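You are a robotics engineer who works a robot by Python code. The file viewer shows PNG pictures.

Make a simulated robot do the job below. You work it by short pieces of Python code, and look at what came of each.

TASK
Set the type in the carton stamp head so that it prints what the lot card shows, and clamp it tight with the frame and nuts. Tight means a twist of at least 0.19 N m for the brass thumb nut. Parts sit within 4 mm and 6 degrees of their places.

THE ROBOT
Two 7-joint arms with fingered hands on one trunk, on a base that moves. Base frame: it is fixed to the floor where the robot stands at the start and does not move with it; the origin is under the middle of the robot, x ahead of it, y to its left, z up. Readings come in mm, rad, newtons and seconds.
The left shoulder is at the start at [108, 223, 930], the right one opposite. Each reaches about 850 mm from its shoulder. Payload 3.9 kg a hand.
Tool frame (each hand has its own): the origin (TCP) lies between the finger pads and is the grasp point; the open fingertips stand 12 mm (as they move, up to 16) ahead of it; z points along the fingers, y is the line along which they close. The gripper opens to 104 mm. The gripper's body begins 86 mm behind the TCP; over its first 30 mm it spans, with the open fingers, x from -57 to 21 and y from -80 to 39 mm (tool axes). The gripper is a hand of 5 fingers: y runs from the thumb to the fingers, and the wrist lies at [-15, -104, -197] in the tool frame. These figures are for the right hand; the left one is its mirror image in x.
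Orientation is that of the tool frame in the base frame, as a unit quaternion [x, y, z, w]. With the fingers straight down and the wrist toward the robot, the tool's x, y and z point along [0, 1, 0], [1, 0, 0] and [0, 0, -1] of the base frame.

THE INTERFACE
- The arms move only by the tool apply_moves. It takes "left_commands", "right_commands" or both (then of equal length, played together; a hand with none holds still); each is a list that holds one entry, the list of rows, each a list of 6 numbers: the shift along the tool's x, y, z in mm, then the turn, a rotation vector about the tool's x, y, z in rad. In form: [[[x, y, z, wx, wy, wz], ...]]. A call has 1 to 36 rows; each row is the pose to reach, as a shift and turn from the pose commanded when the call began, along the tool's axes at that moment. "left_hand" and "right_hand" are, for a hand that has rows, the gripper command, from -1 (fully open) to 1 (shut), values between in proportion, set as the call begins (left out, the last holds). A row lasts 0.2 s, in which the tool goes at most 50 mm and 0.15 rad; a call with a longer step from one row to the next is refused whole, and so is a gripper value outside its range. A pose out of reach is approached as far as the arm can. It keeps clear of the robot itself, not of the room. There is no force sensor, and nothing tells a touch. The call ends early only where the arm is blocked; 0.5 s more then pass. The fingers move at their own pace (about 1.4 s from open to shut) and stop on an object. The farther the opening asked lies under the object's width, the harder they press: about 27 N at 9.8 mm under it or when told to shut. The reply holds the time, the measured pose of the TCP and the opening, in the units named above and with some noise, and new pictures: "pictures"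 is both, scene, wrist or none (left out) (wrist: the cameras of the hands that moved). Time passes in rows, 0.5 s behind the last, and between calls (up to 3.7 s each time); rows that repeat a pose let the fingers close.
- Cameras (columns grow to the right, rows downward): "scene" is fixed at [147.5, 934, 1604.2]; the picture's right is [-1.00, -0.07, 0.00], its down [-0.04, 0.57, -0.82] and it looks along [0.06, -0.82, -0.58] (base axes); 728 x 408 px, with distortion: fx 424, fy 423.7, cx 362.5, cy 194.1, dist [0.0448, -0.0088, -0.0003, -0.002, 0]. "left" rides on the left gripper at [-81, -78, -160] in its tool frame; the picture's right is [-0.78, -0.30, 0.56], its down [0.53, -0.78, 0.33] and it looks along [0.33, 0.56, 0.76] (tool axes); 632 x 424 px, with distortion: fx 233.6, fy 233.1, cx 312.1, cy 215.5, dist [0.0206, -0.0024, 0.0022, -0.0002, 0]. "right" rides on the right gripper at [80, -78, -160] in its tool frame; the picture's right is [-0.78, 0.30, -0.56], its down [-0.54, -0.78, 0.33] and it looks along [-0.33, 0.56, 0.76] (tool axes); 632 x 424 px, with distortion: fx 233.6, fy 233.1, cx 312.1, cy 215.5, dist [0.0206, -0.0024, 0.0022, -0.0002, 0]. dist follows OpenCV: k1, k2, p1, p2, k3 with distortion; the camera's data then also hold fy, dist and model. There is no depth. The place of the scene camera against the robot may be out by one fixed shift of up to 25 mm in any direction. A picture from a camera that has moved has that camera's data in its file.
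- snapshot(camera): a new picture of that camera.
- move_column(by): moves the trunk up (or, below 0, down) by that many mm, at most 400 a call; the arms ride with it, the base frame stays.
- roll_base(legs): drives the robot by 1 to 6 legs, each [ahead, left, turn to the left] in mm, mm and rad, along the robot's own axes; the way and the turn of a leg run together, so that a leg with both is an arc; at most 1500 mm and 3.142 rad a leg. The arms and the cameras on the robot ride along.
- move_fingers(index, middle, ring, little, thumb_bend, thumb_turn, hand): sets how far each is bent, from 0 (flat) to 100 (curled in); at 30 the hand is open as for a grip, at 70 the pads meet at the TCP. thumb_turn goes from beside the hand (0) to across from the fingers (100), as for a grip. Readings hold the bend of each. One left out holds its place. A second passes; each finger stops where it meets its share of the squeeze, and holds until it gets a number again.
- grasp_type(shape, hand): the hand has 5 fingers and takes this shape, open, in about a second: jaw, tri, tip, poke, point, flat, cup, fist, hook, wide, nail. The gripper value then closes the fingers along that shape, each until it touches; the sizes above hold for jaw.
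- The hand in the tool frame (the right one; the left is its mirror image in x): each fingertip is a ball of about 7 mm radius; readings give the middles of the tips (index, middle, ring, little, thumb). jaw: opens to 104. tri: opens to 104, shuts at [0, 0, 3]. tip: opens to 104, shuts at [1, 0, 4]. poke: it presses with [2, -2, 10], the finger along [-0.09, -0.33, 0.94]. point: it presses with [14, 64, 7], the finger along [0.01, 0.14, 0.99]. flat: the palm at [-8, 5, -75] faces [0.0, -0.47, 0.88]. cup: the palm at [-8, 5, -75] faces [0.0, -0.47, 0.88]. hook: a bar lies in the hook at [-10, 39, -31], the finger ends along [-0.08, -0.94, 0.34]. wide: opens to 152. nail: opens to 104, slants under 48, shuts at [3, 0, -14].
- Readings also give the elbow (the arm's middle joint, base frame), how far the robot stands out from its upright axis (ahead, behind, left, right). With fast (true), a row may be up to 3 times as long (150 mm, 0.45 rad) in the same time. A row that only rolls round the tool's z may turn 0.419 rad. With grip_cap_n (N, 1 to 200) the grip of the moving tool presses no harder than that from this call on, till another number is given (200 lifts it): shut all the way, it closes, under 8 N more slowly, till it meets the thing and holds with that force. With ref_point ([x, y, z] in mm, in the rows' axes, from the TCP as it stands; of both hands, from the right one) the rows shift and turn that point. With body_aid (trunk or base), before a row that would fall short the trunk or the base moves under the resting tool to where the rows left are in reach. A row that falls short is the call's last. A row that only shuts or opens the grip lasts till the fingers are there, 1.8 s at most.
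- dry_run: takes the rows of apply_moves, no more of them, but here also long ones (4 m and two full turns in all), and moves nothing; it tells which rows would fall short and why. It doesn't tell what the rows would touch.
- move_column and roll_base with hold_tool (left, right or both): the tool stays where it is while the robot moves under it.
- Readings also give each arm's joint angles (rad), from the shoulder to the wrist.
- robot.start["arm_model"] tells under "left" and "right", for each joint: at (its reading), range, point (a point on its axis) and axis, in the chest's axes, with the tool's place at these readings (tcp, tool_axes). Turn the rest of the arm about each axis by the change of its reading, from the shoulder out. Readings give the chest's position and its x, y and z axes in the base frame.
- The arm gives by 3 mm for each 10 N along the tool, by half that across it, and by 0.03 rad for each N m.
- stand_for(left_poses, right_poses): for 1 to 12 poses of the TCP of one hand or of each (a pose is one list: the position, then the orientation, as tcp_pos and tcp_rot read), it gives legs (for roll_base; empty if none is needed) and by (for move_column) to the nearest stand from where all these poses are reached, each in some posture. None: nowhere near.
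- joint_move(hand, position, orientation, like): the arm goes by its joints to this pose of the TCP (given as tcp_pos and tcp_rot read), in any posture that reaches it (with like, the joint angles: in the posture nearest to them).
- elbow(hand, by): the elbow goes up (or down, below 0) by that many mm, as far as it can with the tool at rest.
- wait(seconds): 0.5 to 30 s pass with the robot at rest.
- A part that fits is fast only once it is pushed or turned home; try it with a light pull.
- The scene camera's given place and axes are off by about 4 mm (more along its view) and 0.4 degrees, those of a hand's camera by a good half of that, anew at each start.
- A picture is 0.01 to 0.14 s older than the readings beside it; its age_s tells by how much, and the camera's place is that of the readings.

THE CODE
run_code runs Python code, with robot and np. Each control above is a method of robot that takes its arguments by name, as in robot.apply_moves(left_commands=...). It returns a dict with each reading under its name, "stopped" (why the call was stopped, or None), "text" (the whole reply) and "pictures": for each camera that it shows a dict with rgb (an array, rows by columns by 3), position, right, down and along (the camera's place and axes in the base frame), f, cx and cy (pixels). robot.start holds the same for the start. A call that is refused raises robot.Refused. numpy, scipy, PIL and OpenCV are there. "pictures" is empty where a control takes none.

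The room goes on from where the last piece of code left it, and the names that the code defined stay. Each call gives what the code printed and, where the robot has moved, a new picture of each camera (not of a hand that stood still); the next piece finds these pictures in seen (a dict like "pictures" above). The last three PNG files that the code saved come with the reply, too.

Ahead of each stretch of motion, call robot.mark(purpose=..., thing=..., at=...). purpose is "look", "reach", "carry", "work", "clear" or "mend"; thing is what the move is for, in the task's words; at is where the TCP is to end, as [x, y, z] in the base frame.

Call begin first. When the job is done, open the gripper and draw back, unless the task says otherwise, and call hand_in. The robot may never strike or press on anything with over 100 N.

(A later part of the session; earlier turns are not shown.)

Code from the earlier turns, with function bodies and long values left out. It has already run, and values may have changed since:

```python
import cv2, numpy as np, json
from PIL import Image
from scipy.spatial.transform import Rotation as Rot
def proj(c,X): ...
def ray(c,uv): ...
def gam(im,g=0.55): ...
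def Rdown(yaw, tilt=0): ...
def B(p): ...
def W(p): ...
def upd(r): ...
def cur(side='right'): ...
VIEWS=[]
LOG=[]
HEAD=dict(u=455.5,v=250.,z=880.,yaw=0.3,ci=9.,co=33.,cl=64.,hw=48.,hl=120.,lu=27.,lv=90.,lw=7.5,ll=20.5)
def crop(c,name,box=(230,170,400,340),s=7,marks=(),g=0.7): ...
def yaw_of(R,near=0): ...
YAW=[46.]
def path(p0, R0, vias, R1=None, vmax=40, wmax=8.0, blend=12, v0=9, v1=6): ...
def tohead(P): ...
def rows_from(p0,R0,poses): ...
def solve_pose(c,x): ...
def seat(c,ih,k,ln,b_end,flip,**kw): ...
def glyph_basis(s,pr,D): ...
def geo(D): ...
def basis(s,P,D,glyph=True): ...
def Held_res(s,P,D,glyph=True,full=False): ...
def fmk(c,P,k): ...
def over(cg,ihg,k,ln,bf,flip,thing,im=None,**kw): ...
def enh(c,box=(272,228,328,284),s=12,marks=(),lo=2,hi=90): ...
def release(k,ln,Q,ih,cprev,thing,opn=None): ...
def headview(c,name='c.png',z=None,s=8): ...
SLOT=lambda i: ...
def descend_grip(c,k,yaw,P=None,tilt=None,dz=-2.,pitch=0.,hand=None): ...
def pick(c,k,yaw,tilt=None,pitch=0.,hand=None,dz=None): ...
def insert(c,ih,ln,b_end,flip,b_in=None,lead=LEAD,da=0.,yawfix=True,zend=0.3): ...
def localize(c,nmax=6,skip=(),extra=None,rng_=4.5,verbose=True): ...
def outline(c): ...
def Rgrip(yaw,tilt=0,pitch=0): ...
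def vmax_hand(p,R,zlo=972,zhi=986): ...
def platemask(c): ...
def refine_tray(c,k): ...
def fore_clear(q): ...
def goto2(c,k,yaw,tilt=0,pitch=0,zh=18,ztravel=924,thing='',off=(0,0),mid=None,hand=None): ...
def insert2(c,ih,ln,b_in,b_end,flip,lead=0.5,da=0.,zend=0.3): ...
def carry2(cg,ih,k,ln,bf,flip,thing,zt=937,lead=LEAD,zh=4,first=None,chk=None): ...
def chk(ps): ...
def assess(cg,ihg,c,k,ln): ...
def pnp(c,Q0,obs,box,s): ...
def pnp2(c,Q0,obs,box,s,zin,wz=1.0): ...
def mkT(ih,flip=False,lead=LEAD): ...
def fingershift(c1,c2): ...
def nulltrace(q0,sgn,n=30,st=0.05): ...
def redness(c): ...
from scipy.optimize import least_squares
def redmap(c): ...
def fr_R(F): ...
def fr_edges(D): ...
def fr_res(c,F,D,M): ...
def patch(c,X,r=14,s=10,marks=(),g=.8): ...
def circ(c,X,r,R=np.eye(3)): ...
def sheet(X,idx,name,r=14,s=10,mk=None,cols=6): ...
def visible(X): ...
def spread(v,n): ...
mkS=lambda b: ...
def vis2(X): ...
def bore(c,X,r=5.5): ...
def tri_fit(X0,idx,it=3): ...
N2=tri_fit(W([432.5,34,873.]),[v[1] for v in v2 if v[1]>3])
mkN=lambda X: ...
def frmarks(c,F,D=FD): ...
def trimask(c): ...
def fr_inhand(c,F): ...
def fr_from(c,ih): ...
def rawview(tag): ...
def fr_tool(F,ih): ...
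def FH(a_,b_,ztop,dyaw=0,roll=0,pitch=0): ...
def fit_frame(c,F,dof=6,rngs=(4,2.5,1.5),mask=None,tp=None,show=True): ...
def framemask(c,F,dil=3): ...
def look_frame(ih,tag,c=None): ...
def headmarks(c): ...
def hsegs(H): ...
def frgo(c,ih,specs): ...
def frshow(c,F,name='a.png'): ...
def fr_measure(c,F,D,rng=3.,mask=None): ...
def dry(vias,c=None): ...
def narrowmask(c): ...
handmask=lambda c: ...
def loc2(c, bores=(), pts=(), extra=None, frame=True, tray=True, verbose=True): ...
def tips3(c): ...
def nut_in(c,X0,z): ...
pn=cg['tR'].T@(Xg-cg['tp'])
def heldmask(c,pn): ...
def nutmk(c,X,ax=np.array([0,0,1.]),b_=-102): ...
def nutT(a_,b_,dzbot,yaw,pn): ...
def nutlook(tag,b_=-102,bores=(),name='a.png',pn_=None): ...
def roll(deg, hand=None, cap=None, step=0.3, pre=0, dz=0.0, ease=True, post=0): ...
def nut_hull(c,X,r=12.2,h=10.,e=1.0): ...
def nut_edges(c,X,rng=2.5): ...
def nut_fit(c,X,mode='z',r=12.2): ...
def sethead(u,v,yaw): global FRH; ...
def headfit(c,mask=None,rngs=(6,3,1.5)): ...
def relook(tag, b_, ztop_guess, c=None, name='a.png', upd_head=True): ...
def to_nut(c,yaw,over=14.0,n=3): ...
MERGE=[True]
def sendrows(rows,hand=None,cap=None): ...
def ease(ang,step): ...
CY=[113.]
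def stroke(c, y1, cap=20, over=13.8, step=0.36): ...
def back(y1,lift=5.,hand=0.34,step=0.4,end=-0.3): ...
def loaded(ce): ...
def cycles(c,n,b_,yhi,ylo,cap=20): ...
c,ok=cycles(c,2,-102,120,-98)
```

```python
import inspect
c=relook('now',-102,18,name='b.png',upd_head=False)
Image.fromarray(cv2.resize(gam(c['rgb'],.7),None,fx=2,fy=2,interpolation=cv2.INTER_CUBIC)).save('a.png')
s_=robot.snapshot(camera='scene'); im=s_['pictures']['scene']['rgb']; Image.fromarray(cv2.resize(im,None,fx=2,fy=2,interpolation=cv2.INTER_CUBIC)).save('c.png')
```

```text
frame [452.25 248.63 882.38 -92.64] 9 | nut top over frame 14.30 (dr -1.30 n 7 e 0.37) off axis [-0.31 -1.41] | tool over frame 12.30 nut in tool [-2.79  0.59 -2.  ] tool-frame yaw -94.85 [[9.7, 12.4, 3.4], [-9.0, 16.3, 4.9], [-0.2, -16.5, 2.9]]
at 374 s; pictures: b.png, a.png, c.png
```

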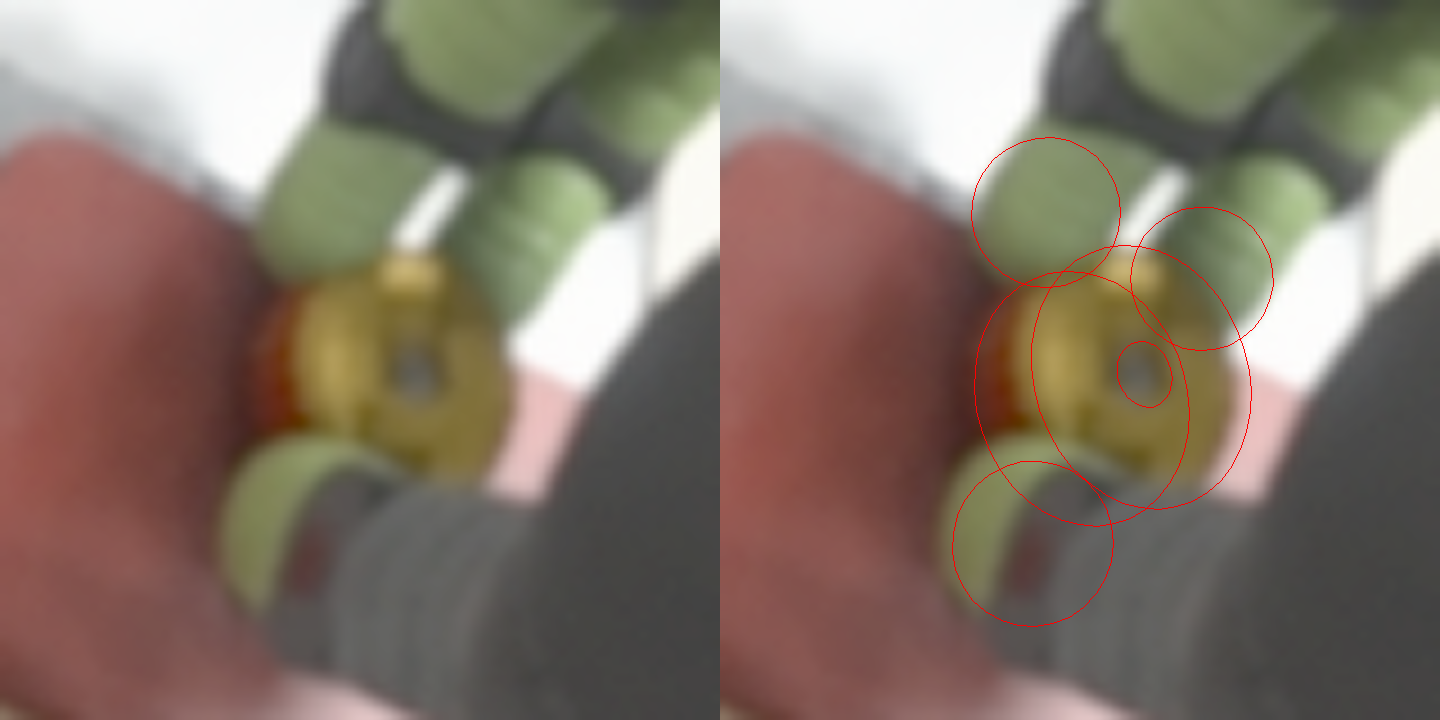

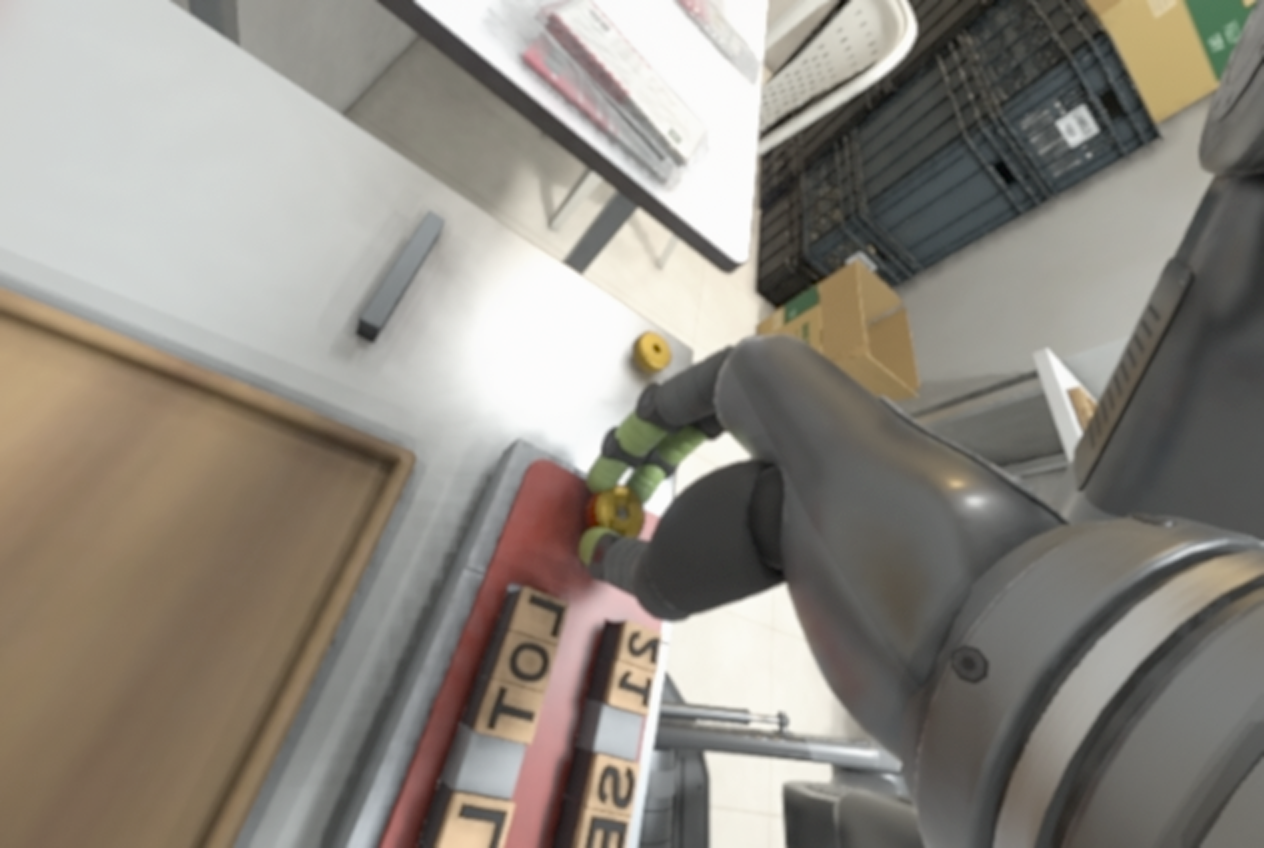

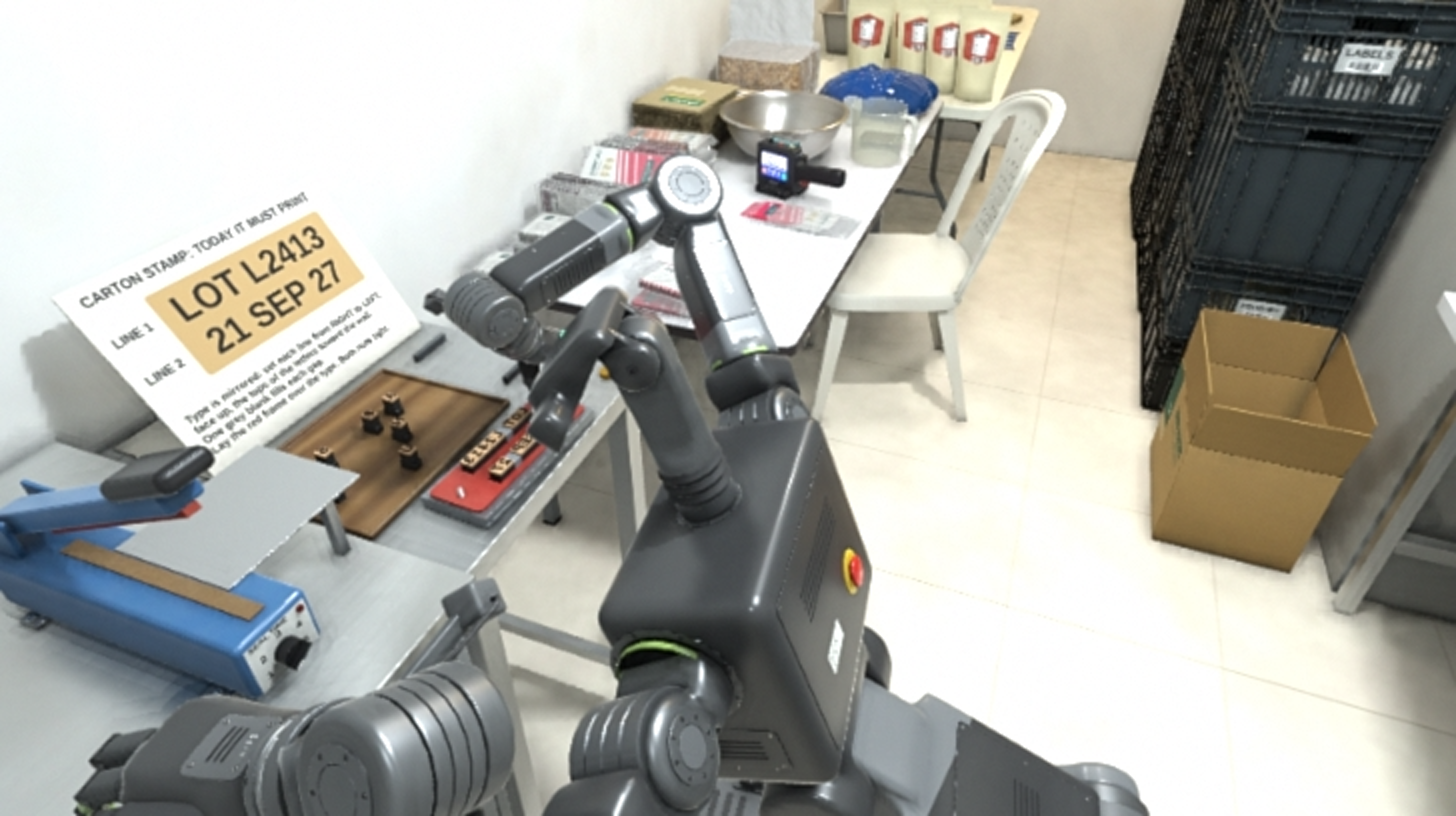

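```python
for i,v in enumerate(VIEWS[-16:]):
    print(len(VIEWS)-16+i,v['tag'],B(v['tcp']).round(1),round(yaw_of(v['R'],0),2),v['tips'][[0,1,4]].tolist())
ims=[crop(v,None,box=(278,225,338,285),s=6,g=.6) for v in VIEWS[-12:]]
Image.fromarray(np.vstack([np.hstack(ims[i:i+4]) for i in (0,4,8)])).save('a.png')
```

```text
152 moved [461.9 145.7 895.5] 113.16 [[9.8, 24.9, 3.7], [-9.7, 24.2, 4.2], [-0.4, -25.8, 3.3]]
153 lifted [461.8 145.2 921.5] 113.16 [[9.6, 23.6, 3.6], [-8.2, 24.1, 4.6], [-0.4, -25.8, 3.3]]
154 hover head [434.5 276.5 899.7] -5.26 [[9.1, 59.4, 3.3], [-8.4, 58.9, 4.6], [0.7, -60.0, 0.7]]
155 at head [434.4 280.1 873.8] -5.26 [[9.1, 59.4, 3.3], [-8.4, 58.9, 4.6], [0.7, -60.0, 0.7]]
156 grip head [433.9 280.  873.6] -5.26 [[8.6, 52.9, 2.5], [-8.4, 53.3, 3.9], [-0.3, -53.4, 2.0]]
157 head back [452.5 248.4 873.7] 0.02 [[8.6, 52.9, 2.5], [-8.4, 53.3, 3.9], [2.1, -53.3, 3.6]]
158 head rel [454.1 246.8 874.2] 0.18 [[9.2, 57.8, 2.6], [-7.9, 58.8, 4.2], [0.0, -58.6, 2.8]]
159 lifted [454.4 244.4 917.1] 0.18 [[9.2, 57.8, 2.6], [-7.9, 58.8, 4.2], [0.0, -58.6, 2.8]]
160 hover nut R [451.5 146.  911.7] 112.93 [[9.2, 24.0, 3.7], [-8.9, 23.8, 4.6], [0.0, -24.3, 3.0]]
161 at nut R [452.4 147.3 895.6] 112.93 [[9.2, 24.0, 3.7], [-8.9, 23.8, 4.6], [0.0, -24.3, 3.0]]
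162 end R [452.1 148.  895.9] -84.86 [[8.7, 13.9, 3.5], [-9.4, 12.6, 4.2], [0.4, -16.3, 1.6]]
163 at nut R [451.3 148.6 897.3] 113.04 [[9.6, 24.8, 4.2], [-9.7, 24.5, 4.3], [0.4, -25.0, 2.6]]
164 end [452.4 146.7 895.2] -98.13 [[9.4, 11.2, 4.2], [-8.7, 15.1, 3.4], [0.6, -16.8, 1.9]]
165 at nut [453.4 148.4 897.2] 119.71 [[8.4, 25.1, 4.2], [-9.8, 23.4, 3.9], [-0.7, -26.3, 3.0]]
166 end [451.1 147.1 895.6] -97.65 [[9.7, 12.4, 3.4], [-9.0, 16.3, 4.9], [-0.2, -16.5, 2.9]]
167 now [451.1 147.1 895.6] -97.65 [[9.7, 12.4, 3.4], [-9.0, 16.3, 4.9], [-0.2, -16.5, 2.9]]
at 374 s; pictures: a.png
```

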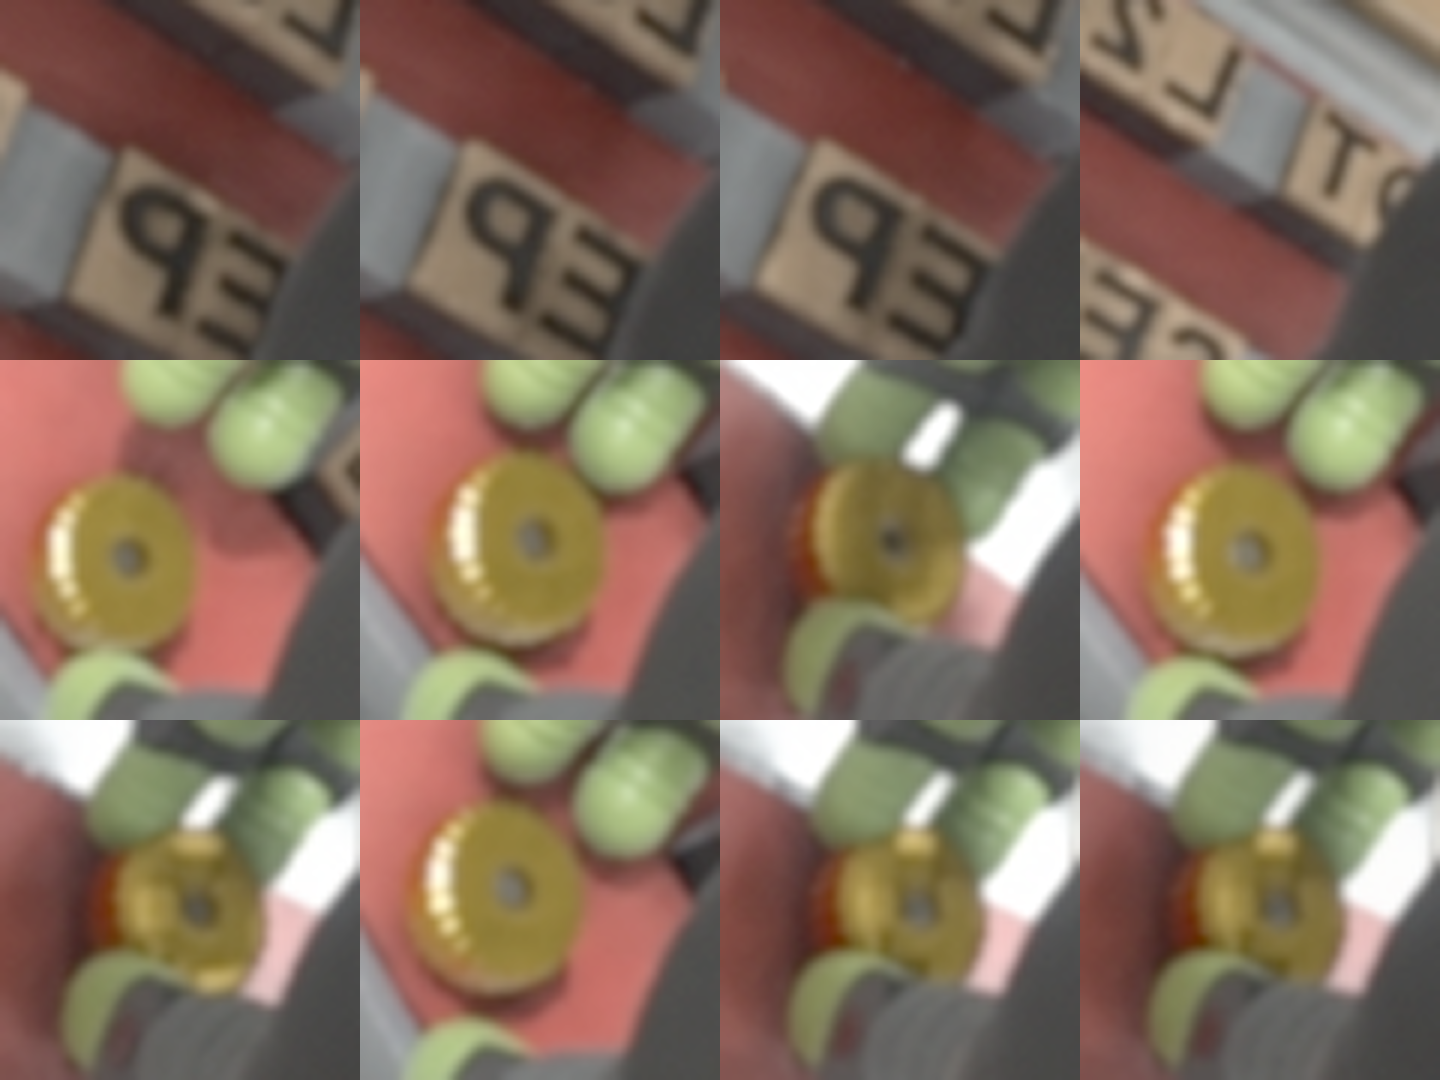

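```python
for i in (161,163,165,162,164,166,167):
    v=VIEWS[i]; print(i,v['tag'],end=' '); 
    yy=YAW[0]; YAW[0]=yaw_of(v['R'],0); relook('',-102,18,c=v,name=None,upd_head=False); YAW[0]=yy
ims=[crop(VIEWS[i],None,box=(190,200,370,424),s=4,g=.7) for i in (164,166)]
Image.fromarray(np.hstack(ims)).save('a.png')
for L in LOG[-3:]: print(L['t'])
```

```text
161 at nut R frame [453.7  250.07 881.66 -91.51] 30 | nut top over frame 14.27 (dr 0.00 n 25 e 0.35) off axis [ 0.21 -0.16] | tool over frame 14.38 nut in tool [0.43 0.81 0.1 ] tool-frame yaw 114.41 [[9.2, 24.0, 3.7], [-8.9, 23.8, 4.6], [0.0, -24.3, 3.0]]
163 at nut R frame [453.24 248.89 881.61 -91.18] 30 | nut top over frame 13.94 (dr -0.13 n 24 e 0.31) off axis [0. 0.] | tool over frame 15.70 nut in tool [-0.36 -0.28  1.77] tool-frame yaw 114.34 [[9.6, 24.8, 4.2], [-9.7, 24.5, 4.3], [0.4, -25.0, 2.6]]
165 at nut frame [451.94 249.07 882.38 -91.78] 14 | nut top over frame 14.37 (dr -0.28 n 30 e 0.32) off axis [-0.12  0.06] | tool over frame 14.89 nut in tool [4.05 0.87 0.5 ] tool-frame yaw 121.57 [[8.4, 25.1, 4.2], [-9.8, 23.4, 3.9], [-0.7, -26.3, 3.0]]
162 end R frame [453.38 249.95 882.38 -91.48] 19 | nut top over frame 16.14 (dr -1.18 n 13 e 0.28) off axis [-0.12  0.25] | tool over frame 13.55 nut in tool [ 0.83 -0.89 -2.59] tool-frame yaw -83.32 [[8.7, 13.9, 3.5], [-9.4, 12.6, 4.2], [0.4, -16.3, 1.6]]
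164 end frame [453.66 248.51 882.38 -92.  ] 14 | nut top over frame 14.87 (dr -0.40 n 10 e 0.46) off axis [-0.97  0.41] | tool over frame 13.31 nut in tool [-2.97  0.56 -1.58] tool-frame yaw -96.15 [[9.4, 11.2, 4.2], [-8.7, 15.1, 3.4], [0.6, -16.8, 1.9]]
166 end frame [452.28 248.63 882.38 -92.65] 9 | nut top over frame 14.26 (dr -1.24 n 7 e 0.36) off axis [-0.32 -1.52] | tool over frame 12.30 nut in tool [-2.79  0.7  -1.95] tool-frame yaw -94.83 [[9.7, 12.4, 3.4], [-9.0, 16.3, 4.9], [-0.2, -16.5, 2.9]]
167 now frame [452.25 248.63 882.38 -92.64] 9 | nut top over frame 14.30 (dr -1.30 n 7 e 0.37) off axis [-0.31 -1.41] | tool over frame 12.30 nut in tool [-2.79  0.59 -2.  ] tool-frame yaw -94.85 [[9.7, 12.4, 3.4], [-9.0, 16.3, 4.9], [-0.2, -16.5, 2.9]]
350.4
354.6
355.6
at 374 s; pictures: a.png
```

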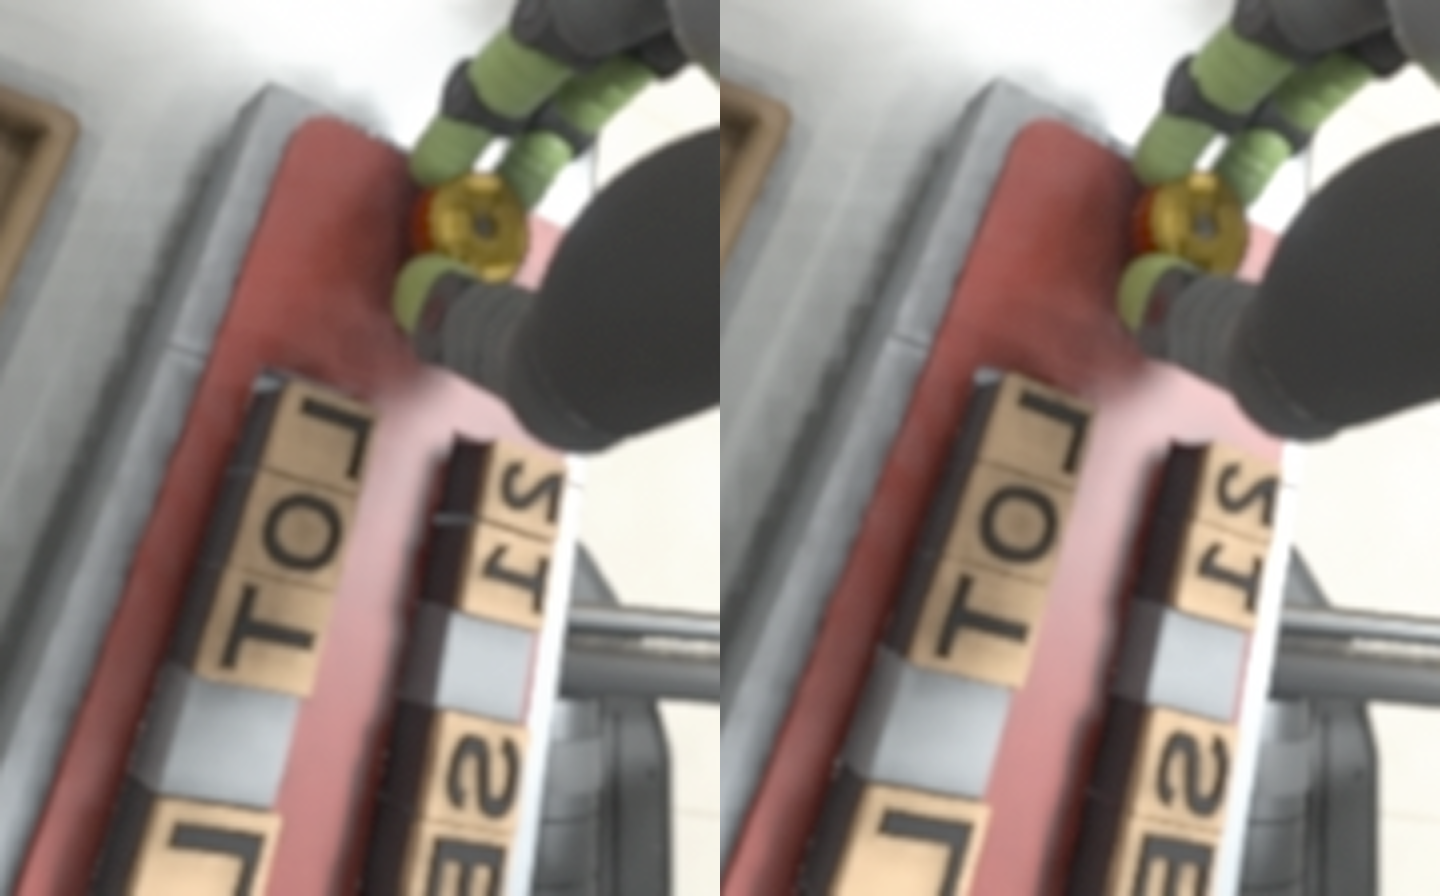

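```python
def back(y1,lift=5.,hand=0.34,step=0.4,end=-0.3,sh=(0,0)):
    ang=-np.radians(y1-CY[0]); t=ease(ang,step); n=len(t); z=np.full(n,lift); z[-2:]=[lift-1.2,lift-2.4]; sh=np.array(sh,float)
    rows=[np.zeros(6),[*(sh*.5),-lift*.85,0,0,0]]+[[*sh,-zz,0,0,ang*s] for s,zz in zip(t,z)]+[[*sh,-end,0,0,ang]]
    r=sendrows(rows,hand); CY[0]=y1; YAW[0]=y1; p,R=cur(); print('back t',r['time_s'],'B',B(p).round(1),'lag %.2f'%(yaw_of(R,y1)-y1),r['stopped'])
robot.mark(purpose='work',thing='brass thumb nut',at=[float(x) for x in cur()[0]])
back(113,end=0.3,sh=(-2.4,0.3))
c=relook('at nut',-102,18)
```

```text
back t 378.0 B [447.9 147.6 895.3] lag 0.16 None
frame [452.06 249.91 882.08 -92.61] 34 | nut top over frame 12.42 (dr -0.06 n 25 e 0.30) off axis [-0.02  0.01] | tool over frame 13.46 nut in tool [0.76 0.22 1.04] tool-frame yaw 115.76 [[8.2, 23.9, 4.0], [-10.6, 23.2, 3.7], [0.1, -24.7, 2.7]]
at 378 s; pictures: scene, right, a.png
```

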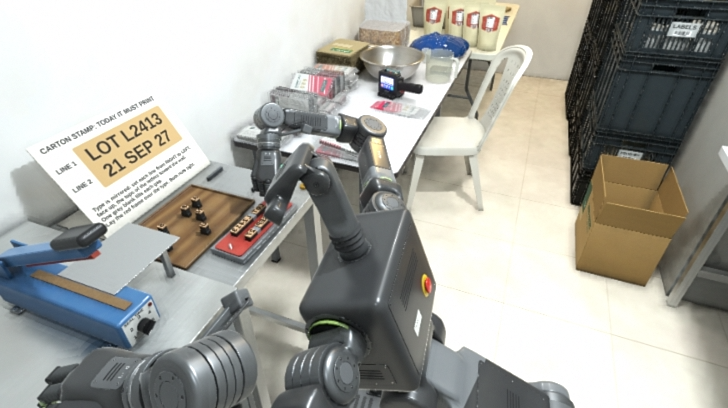

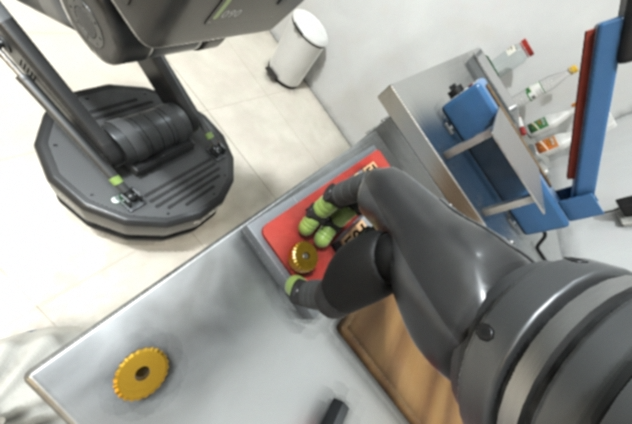

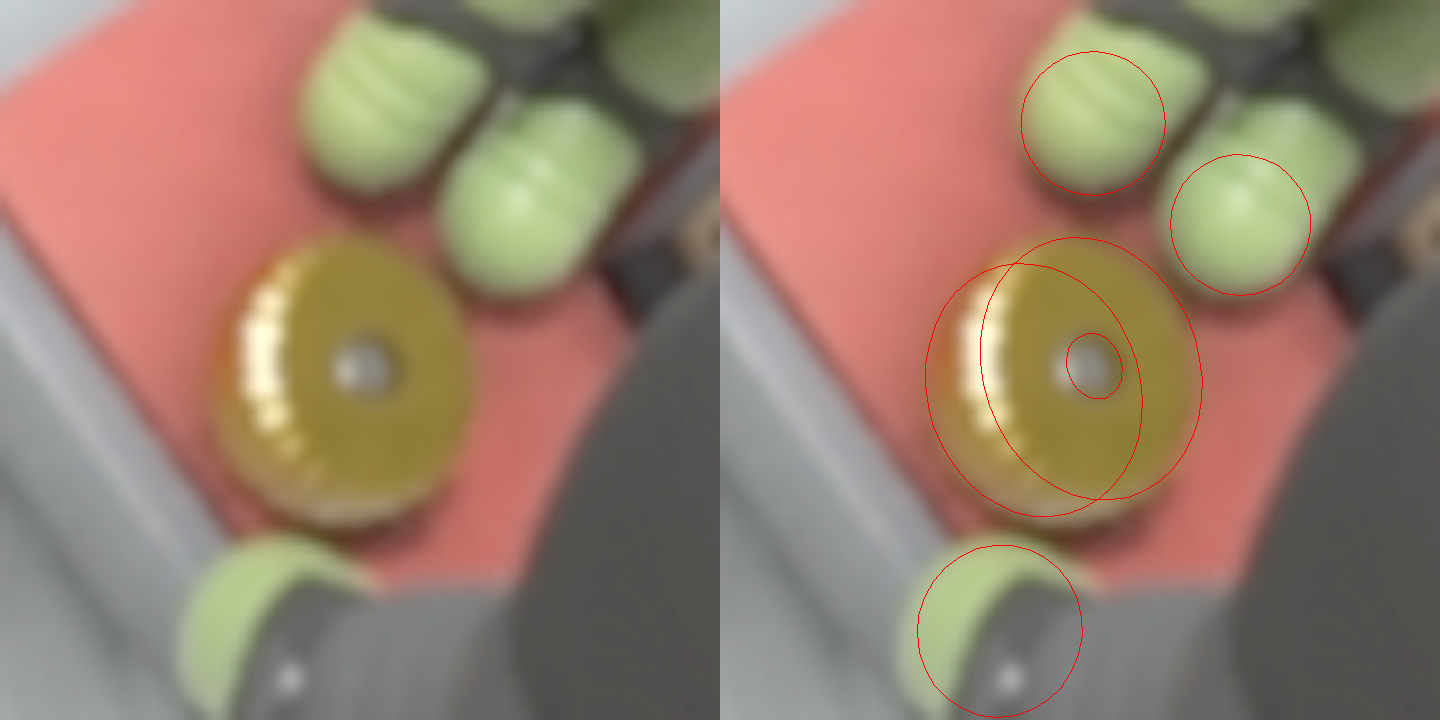

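```python
def cycles(c,n,b_,yhi,ylo,cap=20,over=14.0):
    for i in range(n):
        h0=np.array([HEAD['u'],HEAD['v'],HEAD['yaw']])
        stroke(c,ylo,cap,over=over); ce=relook('end',b_,16,name='b.png',upd_head=False); lag,sh=loaded(ce); print('   lag %.2f shear %.1f'%(lag,sh))
        moved=np.hypot(*(ce['F'][:2]-h0[:2]))>3 or abs(ce['F'][3]+90-h0[2])>1
        if moved or lag>0.55 or abs(sh)>2.0: print('STOP at end of stroke',moved); return ce,False
        back(yhi,end=0.); c=relook('at nut',b_,16)
        if np.hypot(*(c['F'][:2]-h0[:2]))>3: print('STOP moved'); return c,False
    return c,True
c,ok=cycles(c,1,-102,113,-85)
```

```text
stroke t 381.7 corr [ 0.8  0.  -0.5] B [445.9 145.8 895.8] lag 0.48 tips [[8.9, 10.8, 4.3], [-9.0, 14.7, 4.1], [-2.4, -17.5, 1.9]] None
frame [450.5  248.15 882.38 -93.72] 11 | nut top over frame 12.77 (dr -0.20 n 7 e 0.10) off axis [ 0.06 -0.03] | tool over frame 12.87 nut in tool [-2.    0.02  0.1 ] tool-frame yaw -80.73 [[8.9, 10.8, 4.3], [-9.0, 14.7, 4.1], [-2.4, -17.5, 1.9]]
   lag 0.55 shear -2.4
STOP at end of stroke True
at 382 s; pictures: scene, right, b.png
```

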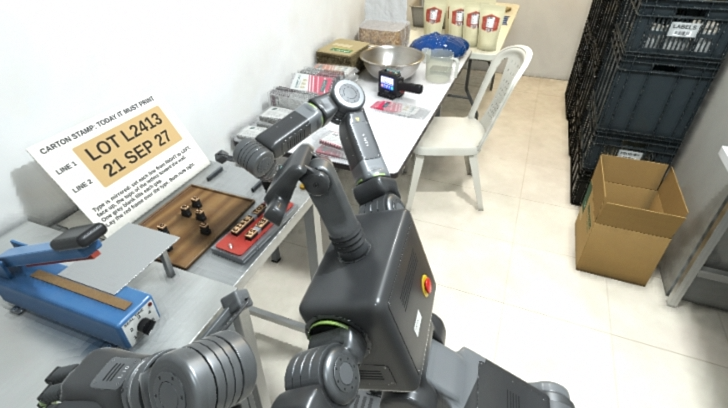

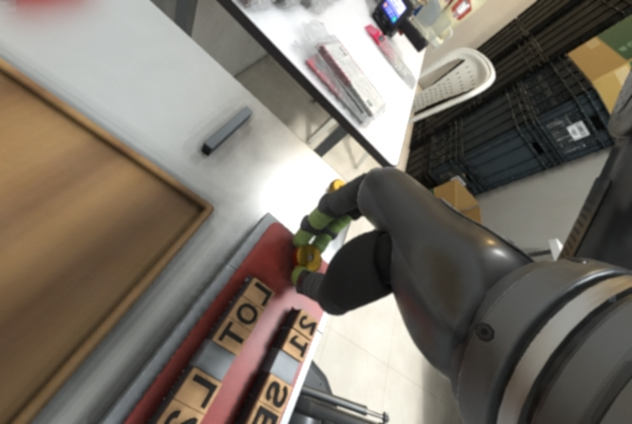

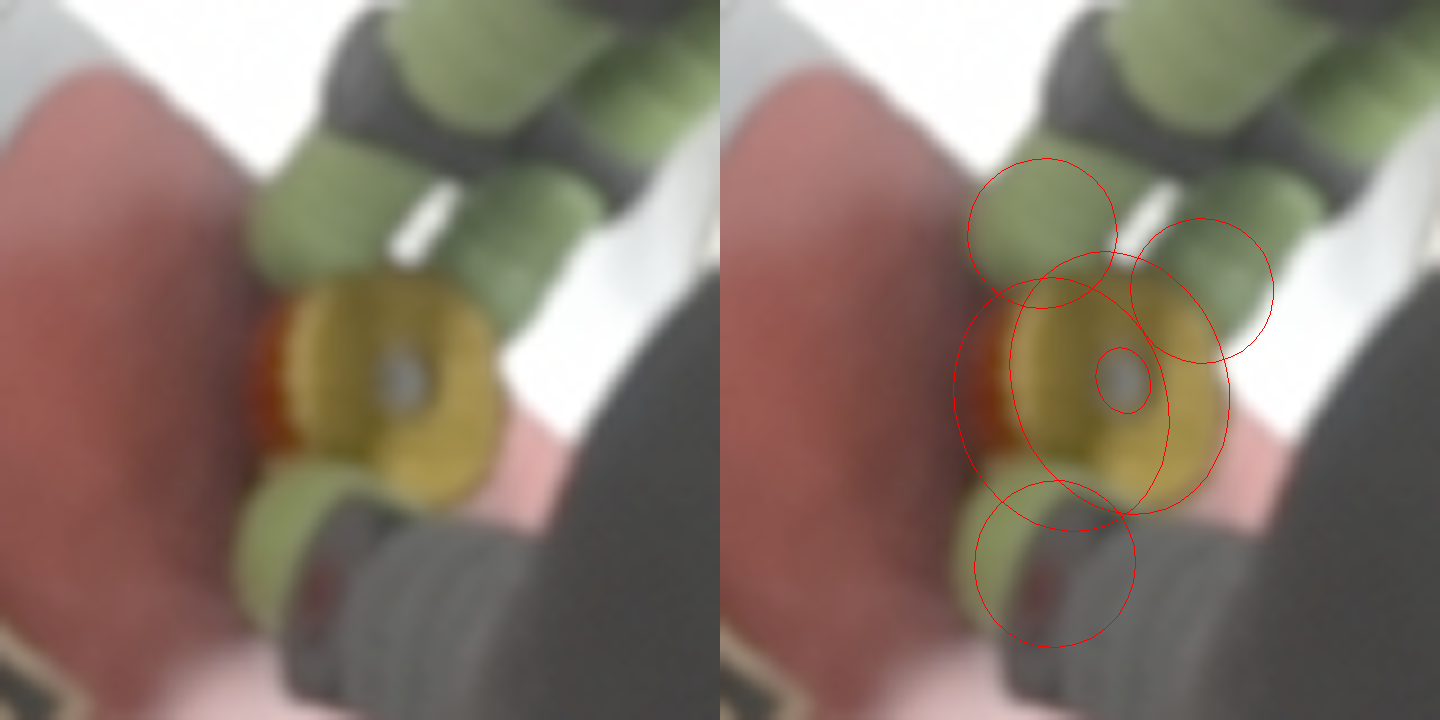

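```python
cL=c
r=sendrows([np.zeros(6)],0.34)
cU=rawview('released')
print(B(cL['tcp']).round(1),B(cU['tcp']).round(1),yaw_of(cL['R'],-85),yaw_of(cU['R'],-85),cU['tips'][[0,1,4]].tolist())
def flow(c0,c1,extra=None):
    g0=cv2.cvtColor(c0['rgb'].astype(np.uint8),cv2.COLOR_RGB2GRAY); g1=cv2.cvtColor(c1['rgb'].astype(np.uint8),cv2.COLOR_RGB2GRAY)
    p0=cv2.goodFeaturesToTrack(g0,400,0.01,6); p1,st,er=cv2.calcOpticalFlowPyrLK(g0,g1,p0,None,winSize=(15,15),maxLevel=2)
    pb,_,_=cv2.calcOpticalFlowPyrLK(g1,g0,p1,None,winSize=(15,15),maxLevel=2)
    k=(st[:,0]==1)&(np.linalg.norm(pb-p0,axis=2)[:,0]<0.15); return p0[k,0],p1[k,0]
p0,p1=flow(cL,cU); im=cv2.resize(gam(cL['rgb'],.7),None,fx=2,fy=2,interpolation=cv2.INTER_CUBIC)
for a_,b_ in zip(p0,p1): cv2.arrowedLine(im,tuple((a_*2).astype(int).tolist()),tuple((a_*2+(b_-a_)*20).astype(int).tolist()),(255,0,0),1)
Image.fromarray(im).save('a.png')
relook('',-102,16,c=cU,name='b.png',upd_head=False)
```

```text
[445.9 145.8 895.8] [446.3 147.2 896. ] -84.51606652284077 -84.9713721048502 [[8.2, 24.5, 3.7], [-9.0, 25.1, 4.8], [-0.4, -29.1, 3.4]]
frame [451.07 247.54 882.38 -93.75] 14 | nut top over frame 14.34 (dr -0.96 n 24 e 0.39) off axis [-0.5   0.09] | tool over frame 13.29 nut in tool [-1.87  0.82 -1.05] tool-frame yaw -81.17 [[8.2, 24.5, 3.7], [-9.0, 25.1, 4.8], [-0.4, -29.1, 3.4]]
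at 383 s; pictures: scene, right, a.png, b.png
```

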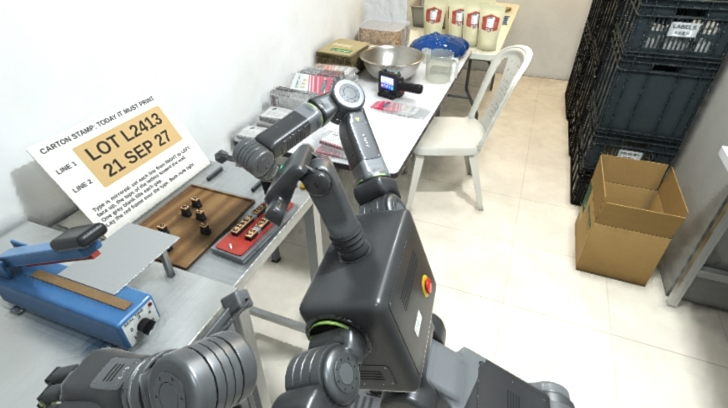

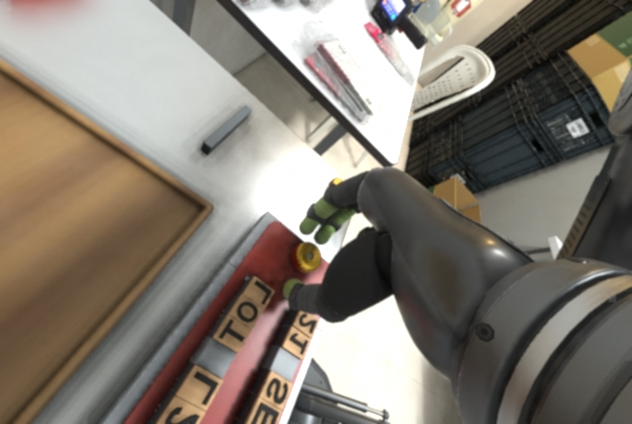

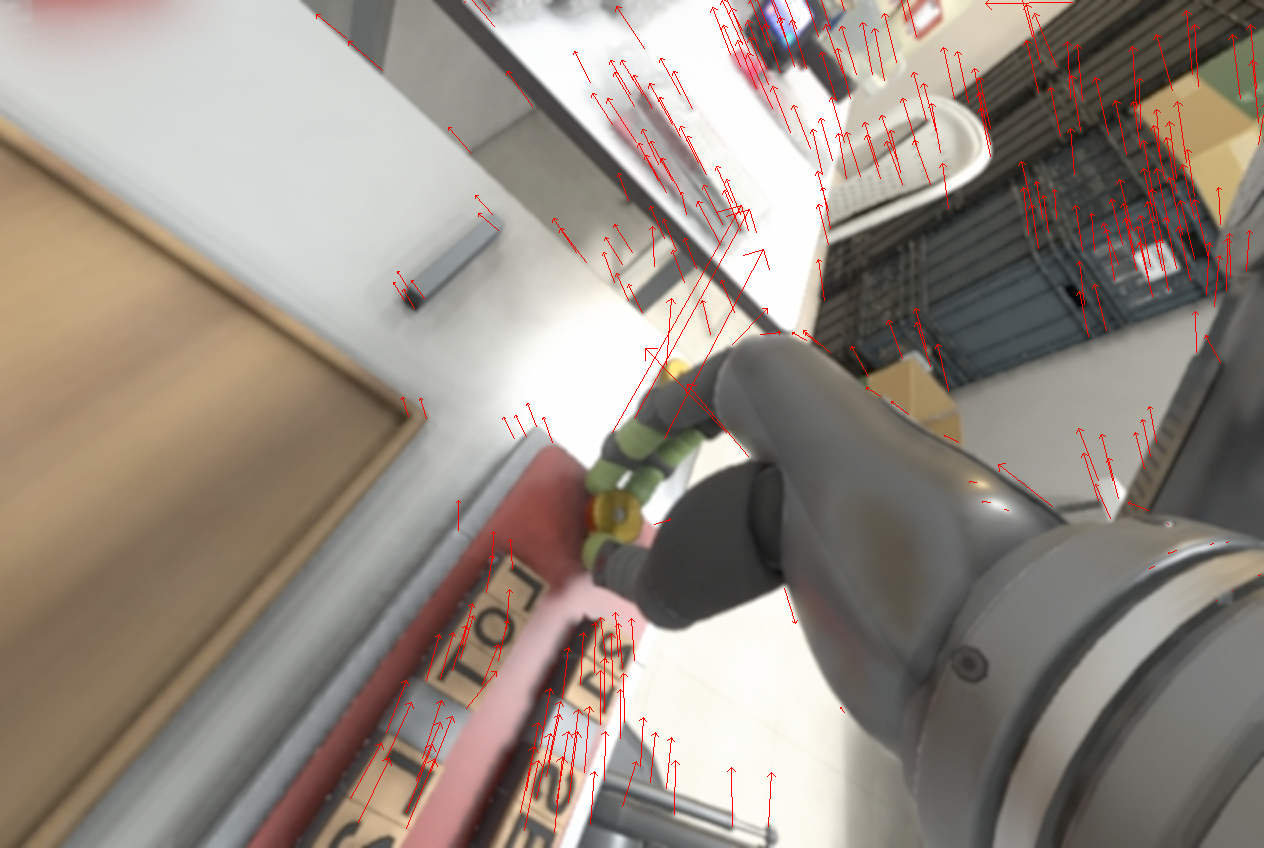

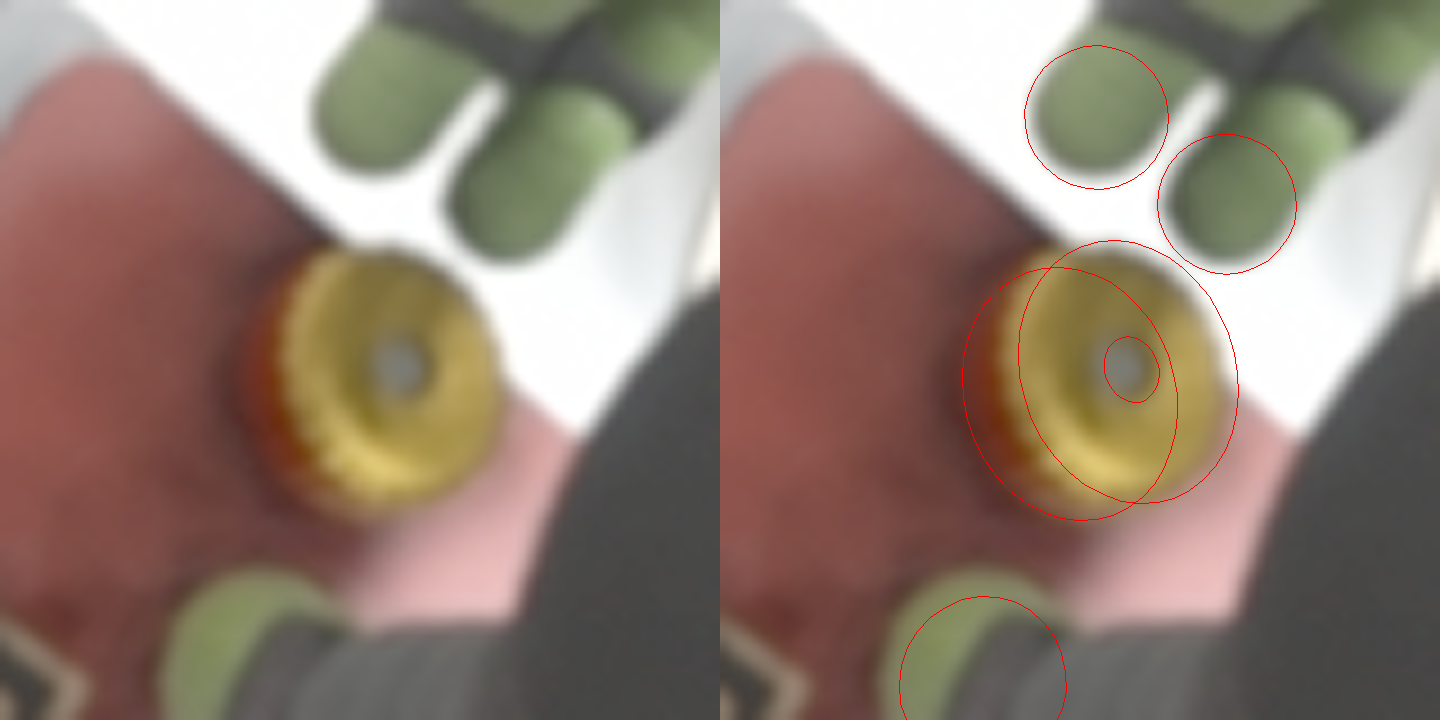

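```python
def spring(c0,c1):
    p0,p1=flow(c0,c1); hm=cv2.dilate((narrowmask(c0)|narrowmask(c1)).astype(np.uint8),np.ones((15,15),np.uint8))>0
    k=~hm[p0[:,1].astype(int),p0[:,0].astype(int)]; p0,p1=p0[k],p1[k]
    d=np.array(ray(c0,p0)); d/=np.linalg.norm(d,axis=1)[:,None]; P0=c0['position']
    t=(875-P0[2])/d[:,2]; Xb=np.array([B(x) for x in P0+d*t[:,None]])
    Xt=np.array([B(x) for x in P0+d*((892-P0[2])/d[:,2])[:,None]]); onhead=np.array([abs(tohead(x)[0])<50 and abs(tohead(x)[1])<120 for x in Xt])
    bench=(t>0)&(Xb[:,0]>400)&(Xb[:,1]>0)
    t=np.where(onhead,(892-P0[2])/d[:,2],np.where(bench,t,1100.)); X=P0+d*t[:,None]
    def f(x):
        R=Rot.from_rotvec(W(np.radians(x[:3]))).as_matrix(); Y=(X-c0['tp']-W(x[3:]))@R+c0['tp']
        return (proj(c0,Y)-p1).ravel()
    s=least_squares(f,np.zeros(6),loss='soft_l1',f_scale=.15)
    print('n',len(X),'near',int((onhead|bench).sum()),'turn deg (u,v,z)',s.x[:3].round(3),'TCP shift',s.x[3:].round(2),'mad %.2f'%np.median(abs(s.fun)),'-> twist %.2f N m'%(np.radians(-s.x[2])/0.03)); return s.x
spring(cL,cU);
```

```text
n 250 near 69 turn deg (u,v,z) [ 0.149 -0.011 -0.377] TCP shift [-0.64  1.33  0.52] mad 0.11 -> twist 0.22 N m
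at 383 s; pictures: none, as the robot has not moved
```

```python
print(B(N2),pn)
for L in LOG[-40:]:
    print(L['t'],B(L['p']).round(1),round(yaw_of(L['R'],0),1),len(L['rows']),L['r']['right_finger_gap'],L['r']['right_shape'],L['r']['right_fingertips'][0],L['r']['right_fingertips'][4])
```

```text
[432.105  30.348 870.268] [-0.156  0.252  0.718]
259.6 [437.  288.9 892.3] 179.2 1 22.9 tip [0.2, 18.9, 4.2] [0.1, -20.2, 2.7]
260.2 [436.2 291.6 894.7] 179.2 1 22.4 tip [0.2, 18.9, 4.2] [0.1, -20.2, 2.7]
261.5 [436.8 291.3 894.5] 179.0 1 11.7 tip [1.6, 13.4, 3.4] [0.6, -14.9, 3.5]
262.7 [438.  287.7 894.4] 179.2 4 12.4 tip [-0.3, 13.0, 3.7] [0.7, -15.0, 2.6]
264.3 [436.6 287.  894.4] 179.1 1 21.5 tip [-0.5, 18.8, 3.8] [-0.8, -19.9, 3.9]
269.0 [704.9 267.1 912.4] 65.4 20 21.1 tip [-0.5, 18.8, 3.8] [-0.3, -18.8, 4.0]
270.2 [707.2 266.2 890.8] 64.8 4 22.5 tip [0.7, 20.0, 3.7] [-0.2, -20.0, 3.0]
271.2 [707.7 265.9 890.5] 64.8 1 12.3 tip [0.2, 13.4, 3.3] [-0.3, -14.4, 2.5]
274.6 [437.3 309.1 907. ] 0.2 15 11.5 tip [0.2, 13.4, 3.3] [-0.3, -14.4, 2.5]
275.4 [438.8 300.1 905.1] 0.9 2 11.5 tip [0.2, 13.4, 3.3] [-0.3, -14.4, 2.5]
276.3 [438.9 302.8 902.5] 1.0 3 11.4 tip [0.2, 13.4, 3.3] [-0.3, -14.4, 2.5]
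277.2 [437.9 303.2 895.3] 1.0 2 11.4 tip [0.2, 13.4, 3.3] [-0.3, -14.4, 2.5]
278.8 [438.6 299.7 893.4] 1.0 1 23.6 tip [0.5, 19.3, 4.1] [-0.3, -20.7, 2.9]
282.8 [627.1  64.6 900.6] 87.1 17 23.8 tip [0.5, 19.3, 4.1] [-0.3, -20.7, 2.9]
289.5 [626.3  68.5 877.6] 87.6 4 93.3 tri [8.6, 53.3, 4.3] [-0.4, -49.8, 4.3]
290.9 [626.3  68.5 877.3] 87.6 1 73.8 tri [8.7, 43.8, 4.2] [-0.1, -46.0, 2.9]
292.5 [625.7  68.2 919.6] 87.6 4 71.2 tri [8.4, 43.2, 3.8] [-0.1, -46.0, 2.9]
296.5 [460.8 249.  909.6] 0.4 18 71.1 tri [8.3, 42.3, 3.8] [-0.1, -46.0, 2.9]
297.2 [461.7 248.2 902. ] 0.9 2 72.2 tri [9.0, 41.7, 3.7] [-0.1, -46.0, 2.9]
298.2 [461.6 246.9 897.4] 0.6 3 72.5 tri [9.0, 41.7, 3.7] [-0.1, -46.0, 2.9]
298.9 [461.1 246.5 895.8] 0.6 2 72.5 tri [9.0, 41.7, 3.7] [-0.1, -46.0, 2.9]
299.6 [462.5 246.3 892.6] 0.6 2 72.5 tri [9.0, 41.7, 3.7] [-0.1, -46.0, 2.9]
300.5 [461.5 247.  890.7] 0.4 2 72.5 tri [9.0, 41.7, 3.7] [-0.1, -46.0, 2.9]
302.2 [462.1 247.1 890.2] 0.5 2 90.6 tri [8.1, 52.5, 3.6] [-0.1, -54.8, 3.2]
307.1 [453.   79.6 897.7] 110.1 20 90.6 tri [8.1, 52.5, 3.6] [-0.1, -54.8, 3.2]
308.7 [453.4  80.  872.4] 109.9 6 36.5 tri [9.0, 25.0, 3.8] [-0.5, -25.9, 3.1]
310.3 [453.2  80.5 871.9] 109.9 3 18.8 tri [9.6, 13.9, 3.1] [0.2, -18.2, 1.4]
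312.1 [461.2 145.9 910. ] 109.8 7 17.7 tri [8.8, 14.4, 3.2] [0.3, -17.5, 2.5]
313.0 [462.  146.  904.4] 109.9 3 17.7 tri [8.8, 14.4, 3.2] [0.3, -17.5, 2.5]
313.7 [458.9 145.5 900.6] 110.4 2 17.5 tri [8.8, 14.4, 3.2] [0.3, -17.5, 2.5]
314.4 [458.8 145.4 900.1] 110.3 2 17.5 tri [8.8, 14.4, 3.2] [0.3, -17.5, 2.5]
331.4 [461.8 145.2 921.5] 113.2 3 34.3 tri [9.6, 23.6, 3.6] [-0.4, -25.8, 3.3]
336.6 [434.5 276.5 899.7] -5.3 20 95.2 tri [9.1, 59.4, 3.3] [0.7, -60.0, 0.7]
342.2 [434.4 280.1 873.8] -5.3 4 95.2 tri [9.1, 59.4, 3.3] [0.7, -60.0, 0.7]
345.9 [433.9 280.  873.6] -5.3 1 87.0 tri [8.6, 52.9, 2.5] [-0.3, -53.4, 2.0]
347.6 [452.5 248.4 873.7] 0.0 6 87.4 tri [8.6, 52.9, 2.5] [2.1, -53.3, 3.6]
349.3 [454.1 246.8 874.2] 0.2 1 101.2 tri [9.2, 57.8, 2.6] [0.0, -58.6, 2.8]
350.4 [454.4 244.4 917.1] 0.2 3 101.2 tri [9.2, 57.8, 2.6] [0.0, -58.6, 2.8]
354.6 [451.5 146.  911.7] 112.9 19 34.6 tri [9.2, 24.0, 3.7] [0.0, -24.3, 3.0]
355.6 [452.4 147.3 895.6] 112.9 3 34.6 tri [9.2, 24.0, 3.7] [0.0, -24.3, 3.0]
at 383 s; pictures: none, as the robot has not moved
```

```python
n2=B(N2); y=110; g=B(N2-Rdown(y)@np.array([0,0.6,0]))
p0,R0=cur()
vias=[(446.3,147.2,914,-70),(g[0]+2,g[1]+14,912,98),(g[0],g[1],893,y)]
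ps=path(p0,R0,vias,vmax=40,wmax=16,blend=[(10,25),(25,15)])
for p,R in ps: print(B(p).round(0),round(yaw_of(R,0)))
print(robot.dry_run(right_commands=[rows_from(p0,R0,ps)])['text'][:600])
```

```text
[446. 147. 902.] -80
[446. 147. 911.] -72
[446. 142. 914.] -62
[445. 134. 914.] -49
[444. 125. 914.] -33
[443. 115. 913.] -17
[441. 105. 913.] -1
[440.  95. 913.] 14
[439.  85. 913.] 30
[438.  76. 913.] 46
[437.  67. 912.] 61
[436.  59. 912.] 74
[435.  52. 912.] 85
[435.  46. 911.] 94
[434.  40. 906.] 101
[433.  34. 898.] 107
[432.  30. 893.] 110
every row is in reach
right fingertips at the last pose, as now bent (base frame): [[411.0, -81.0, 887.0], [428.0, -80.0, 887.0], [445.0, -111.0, 947.0], [457.0, -111.0, 955.0], [421.0, -134.0, 888.0]]
at 383 s; pictures: scene
```

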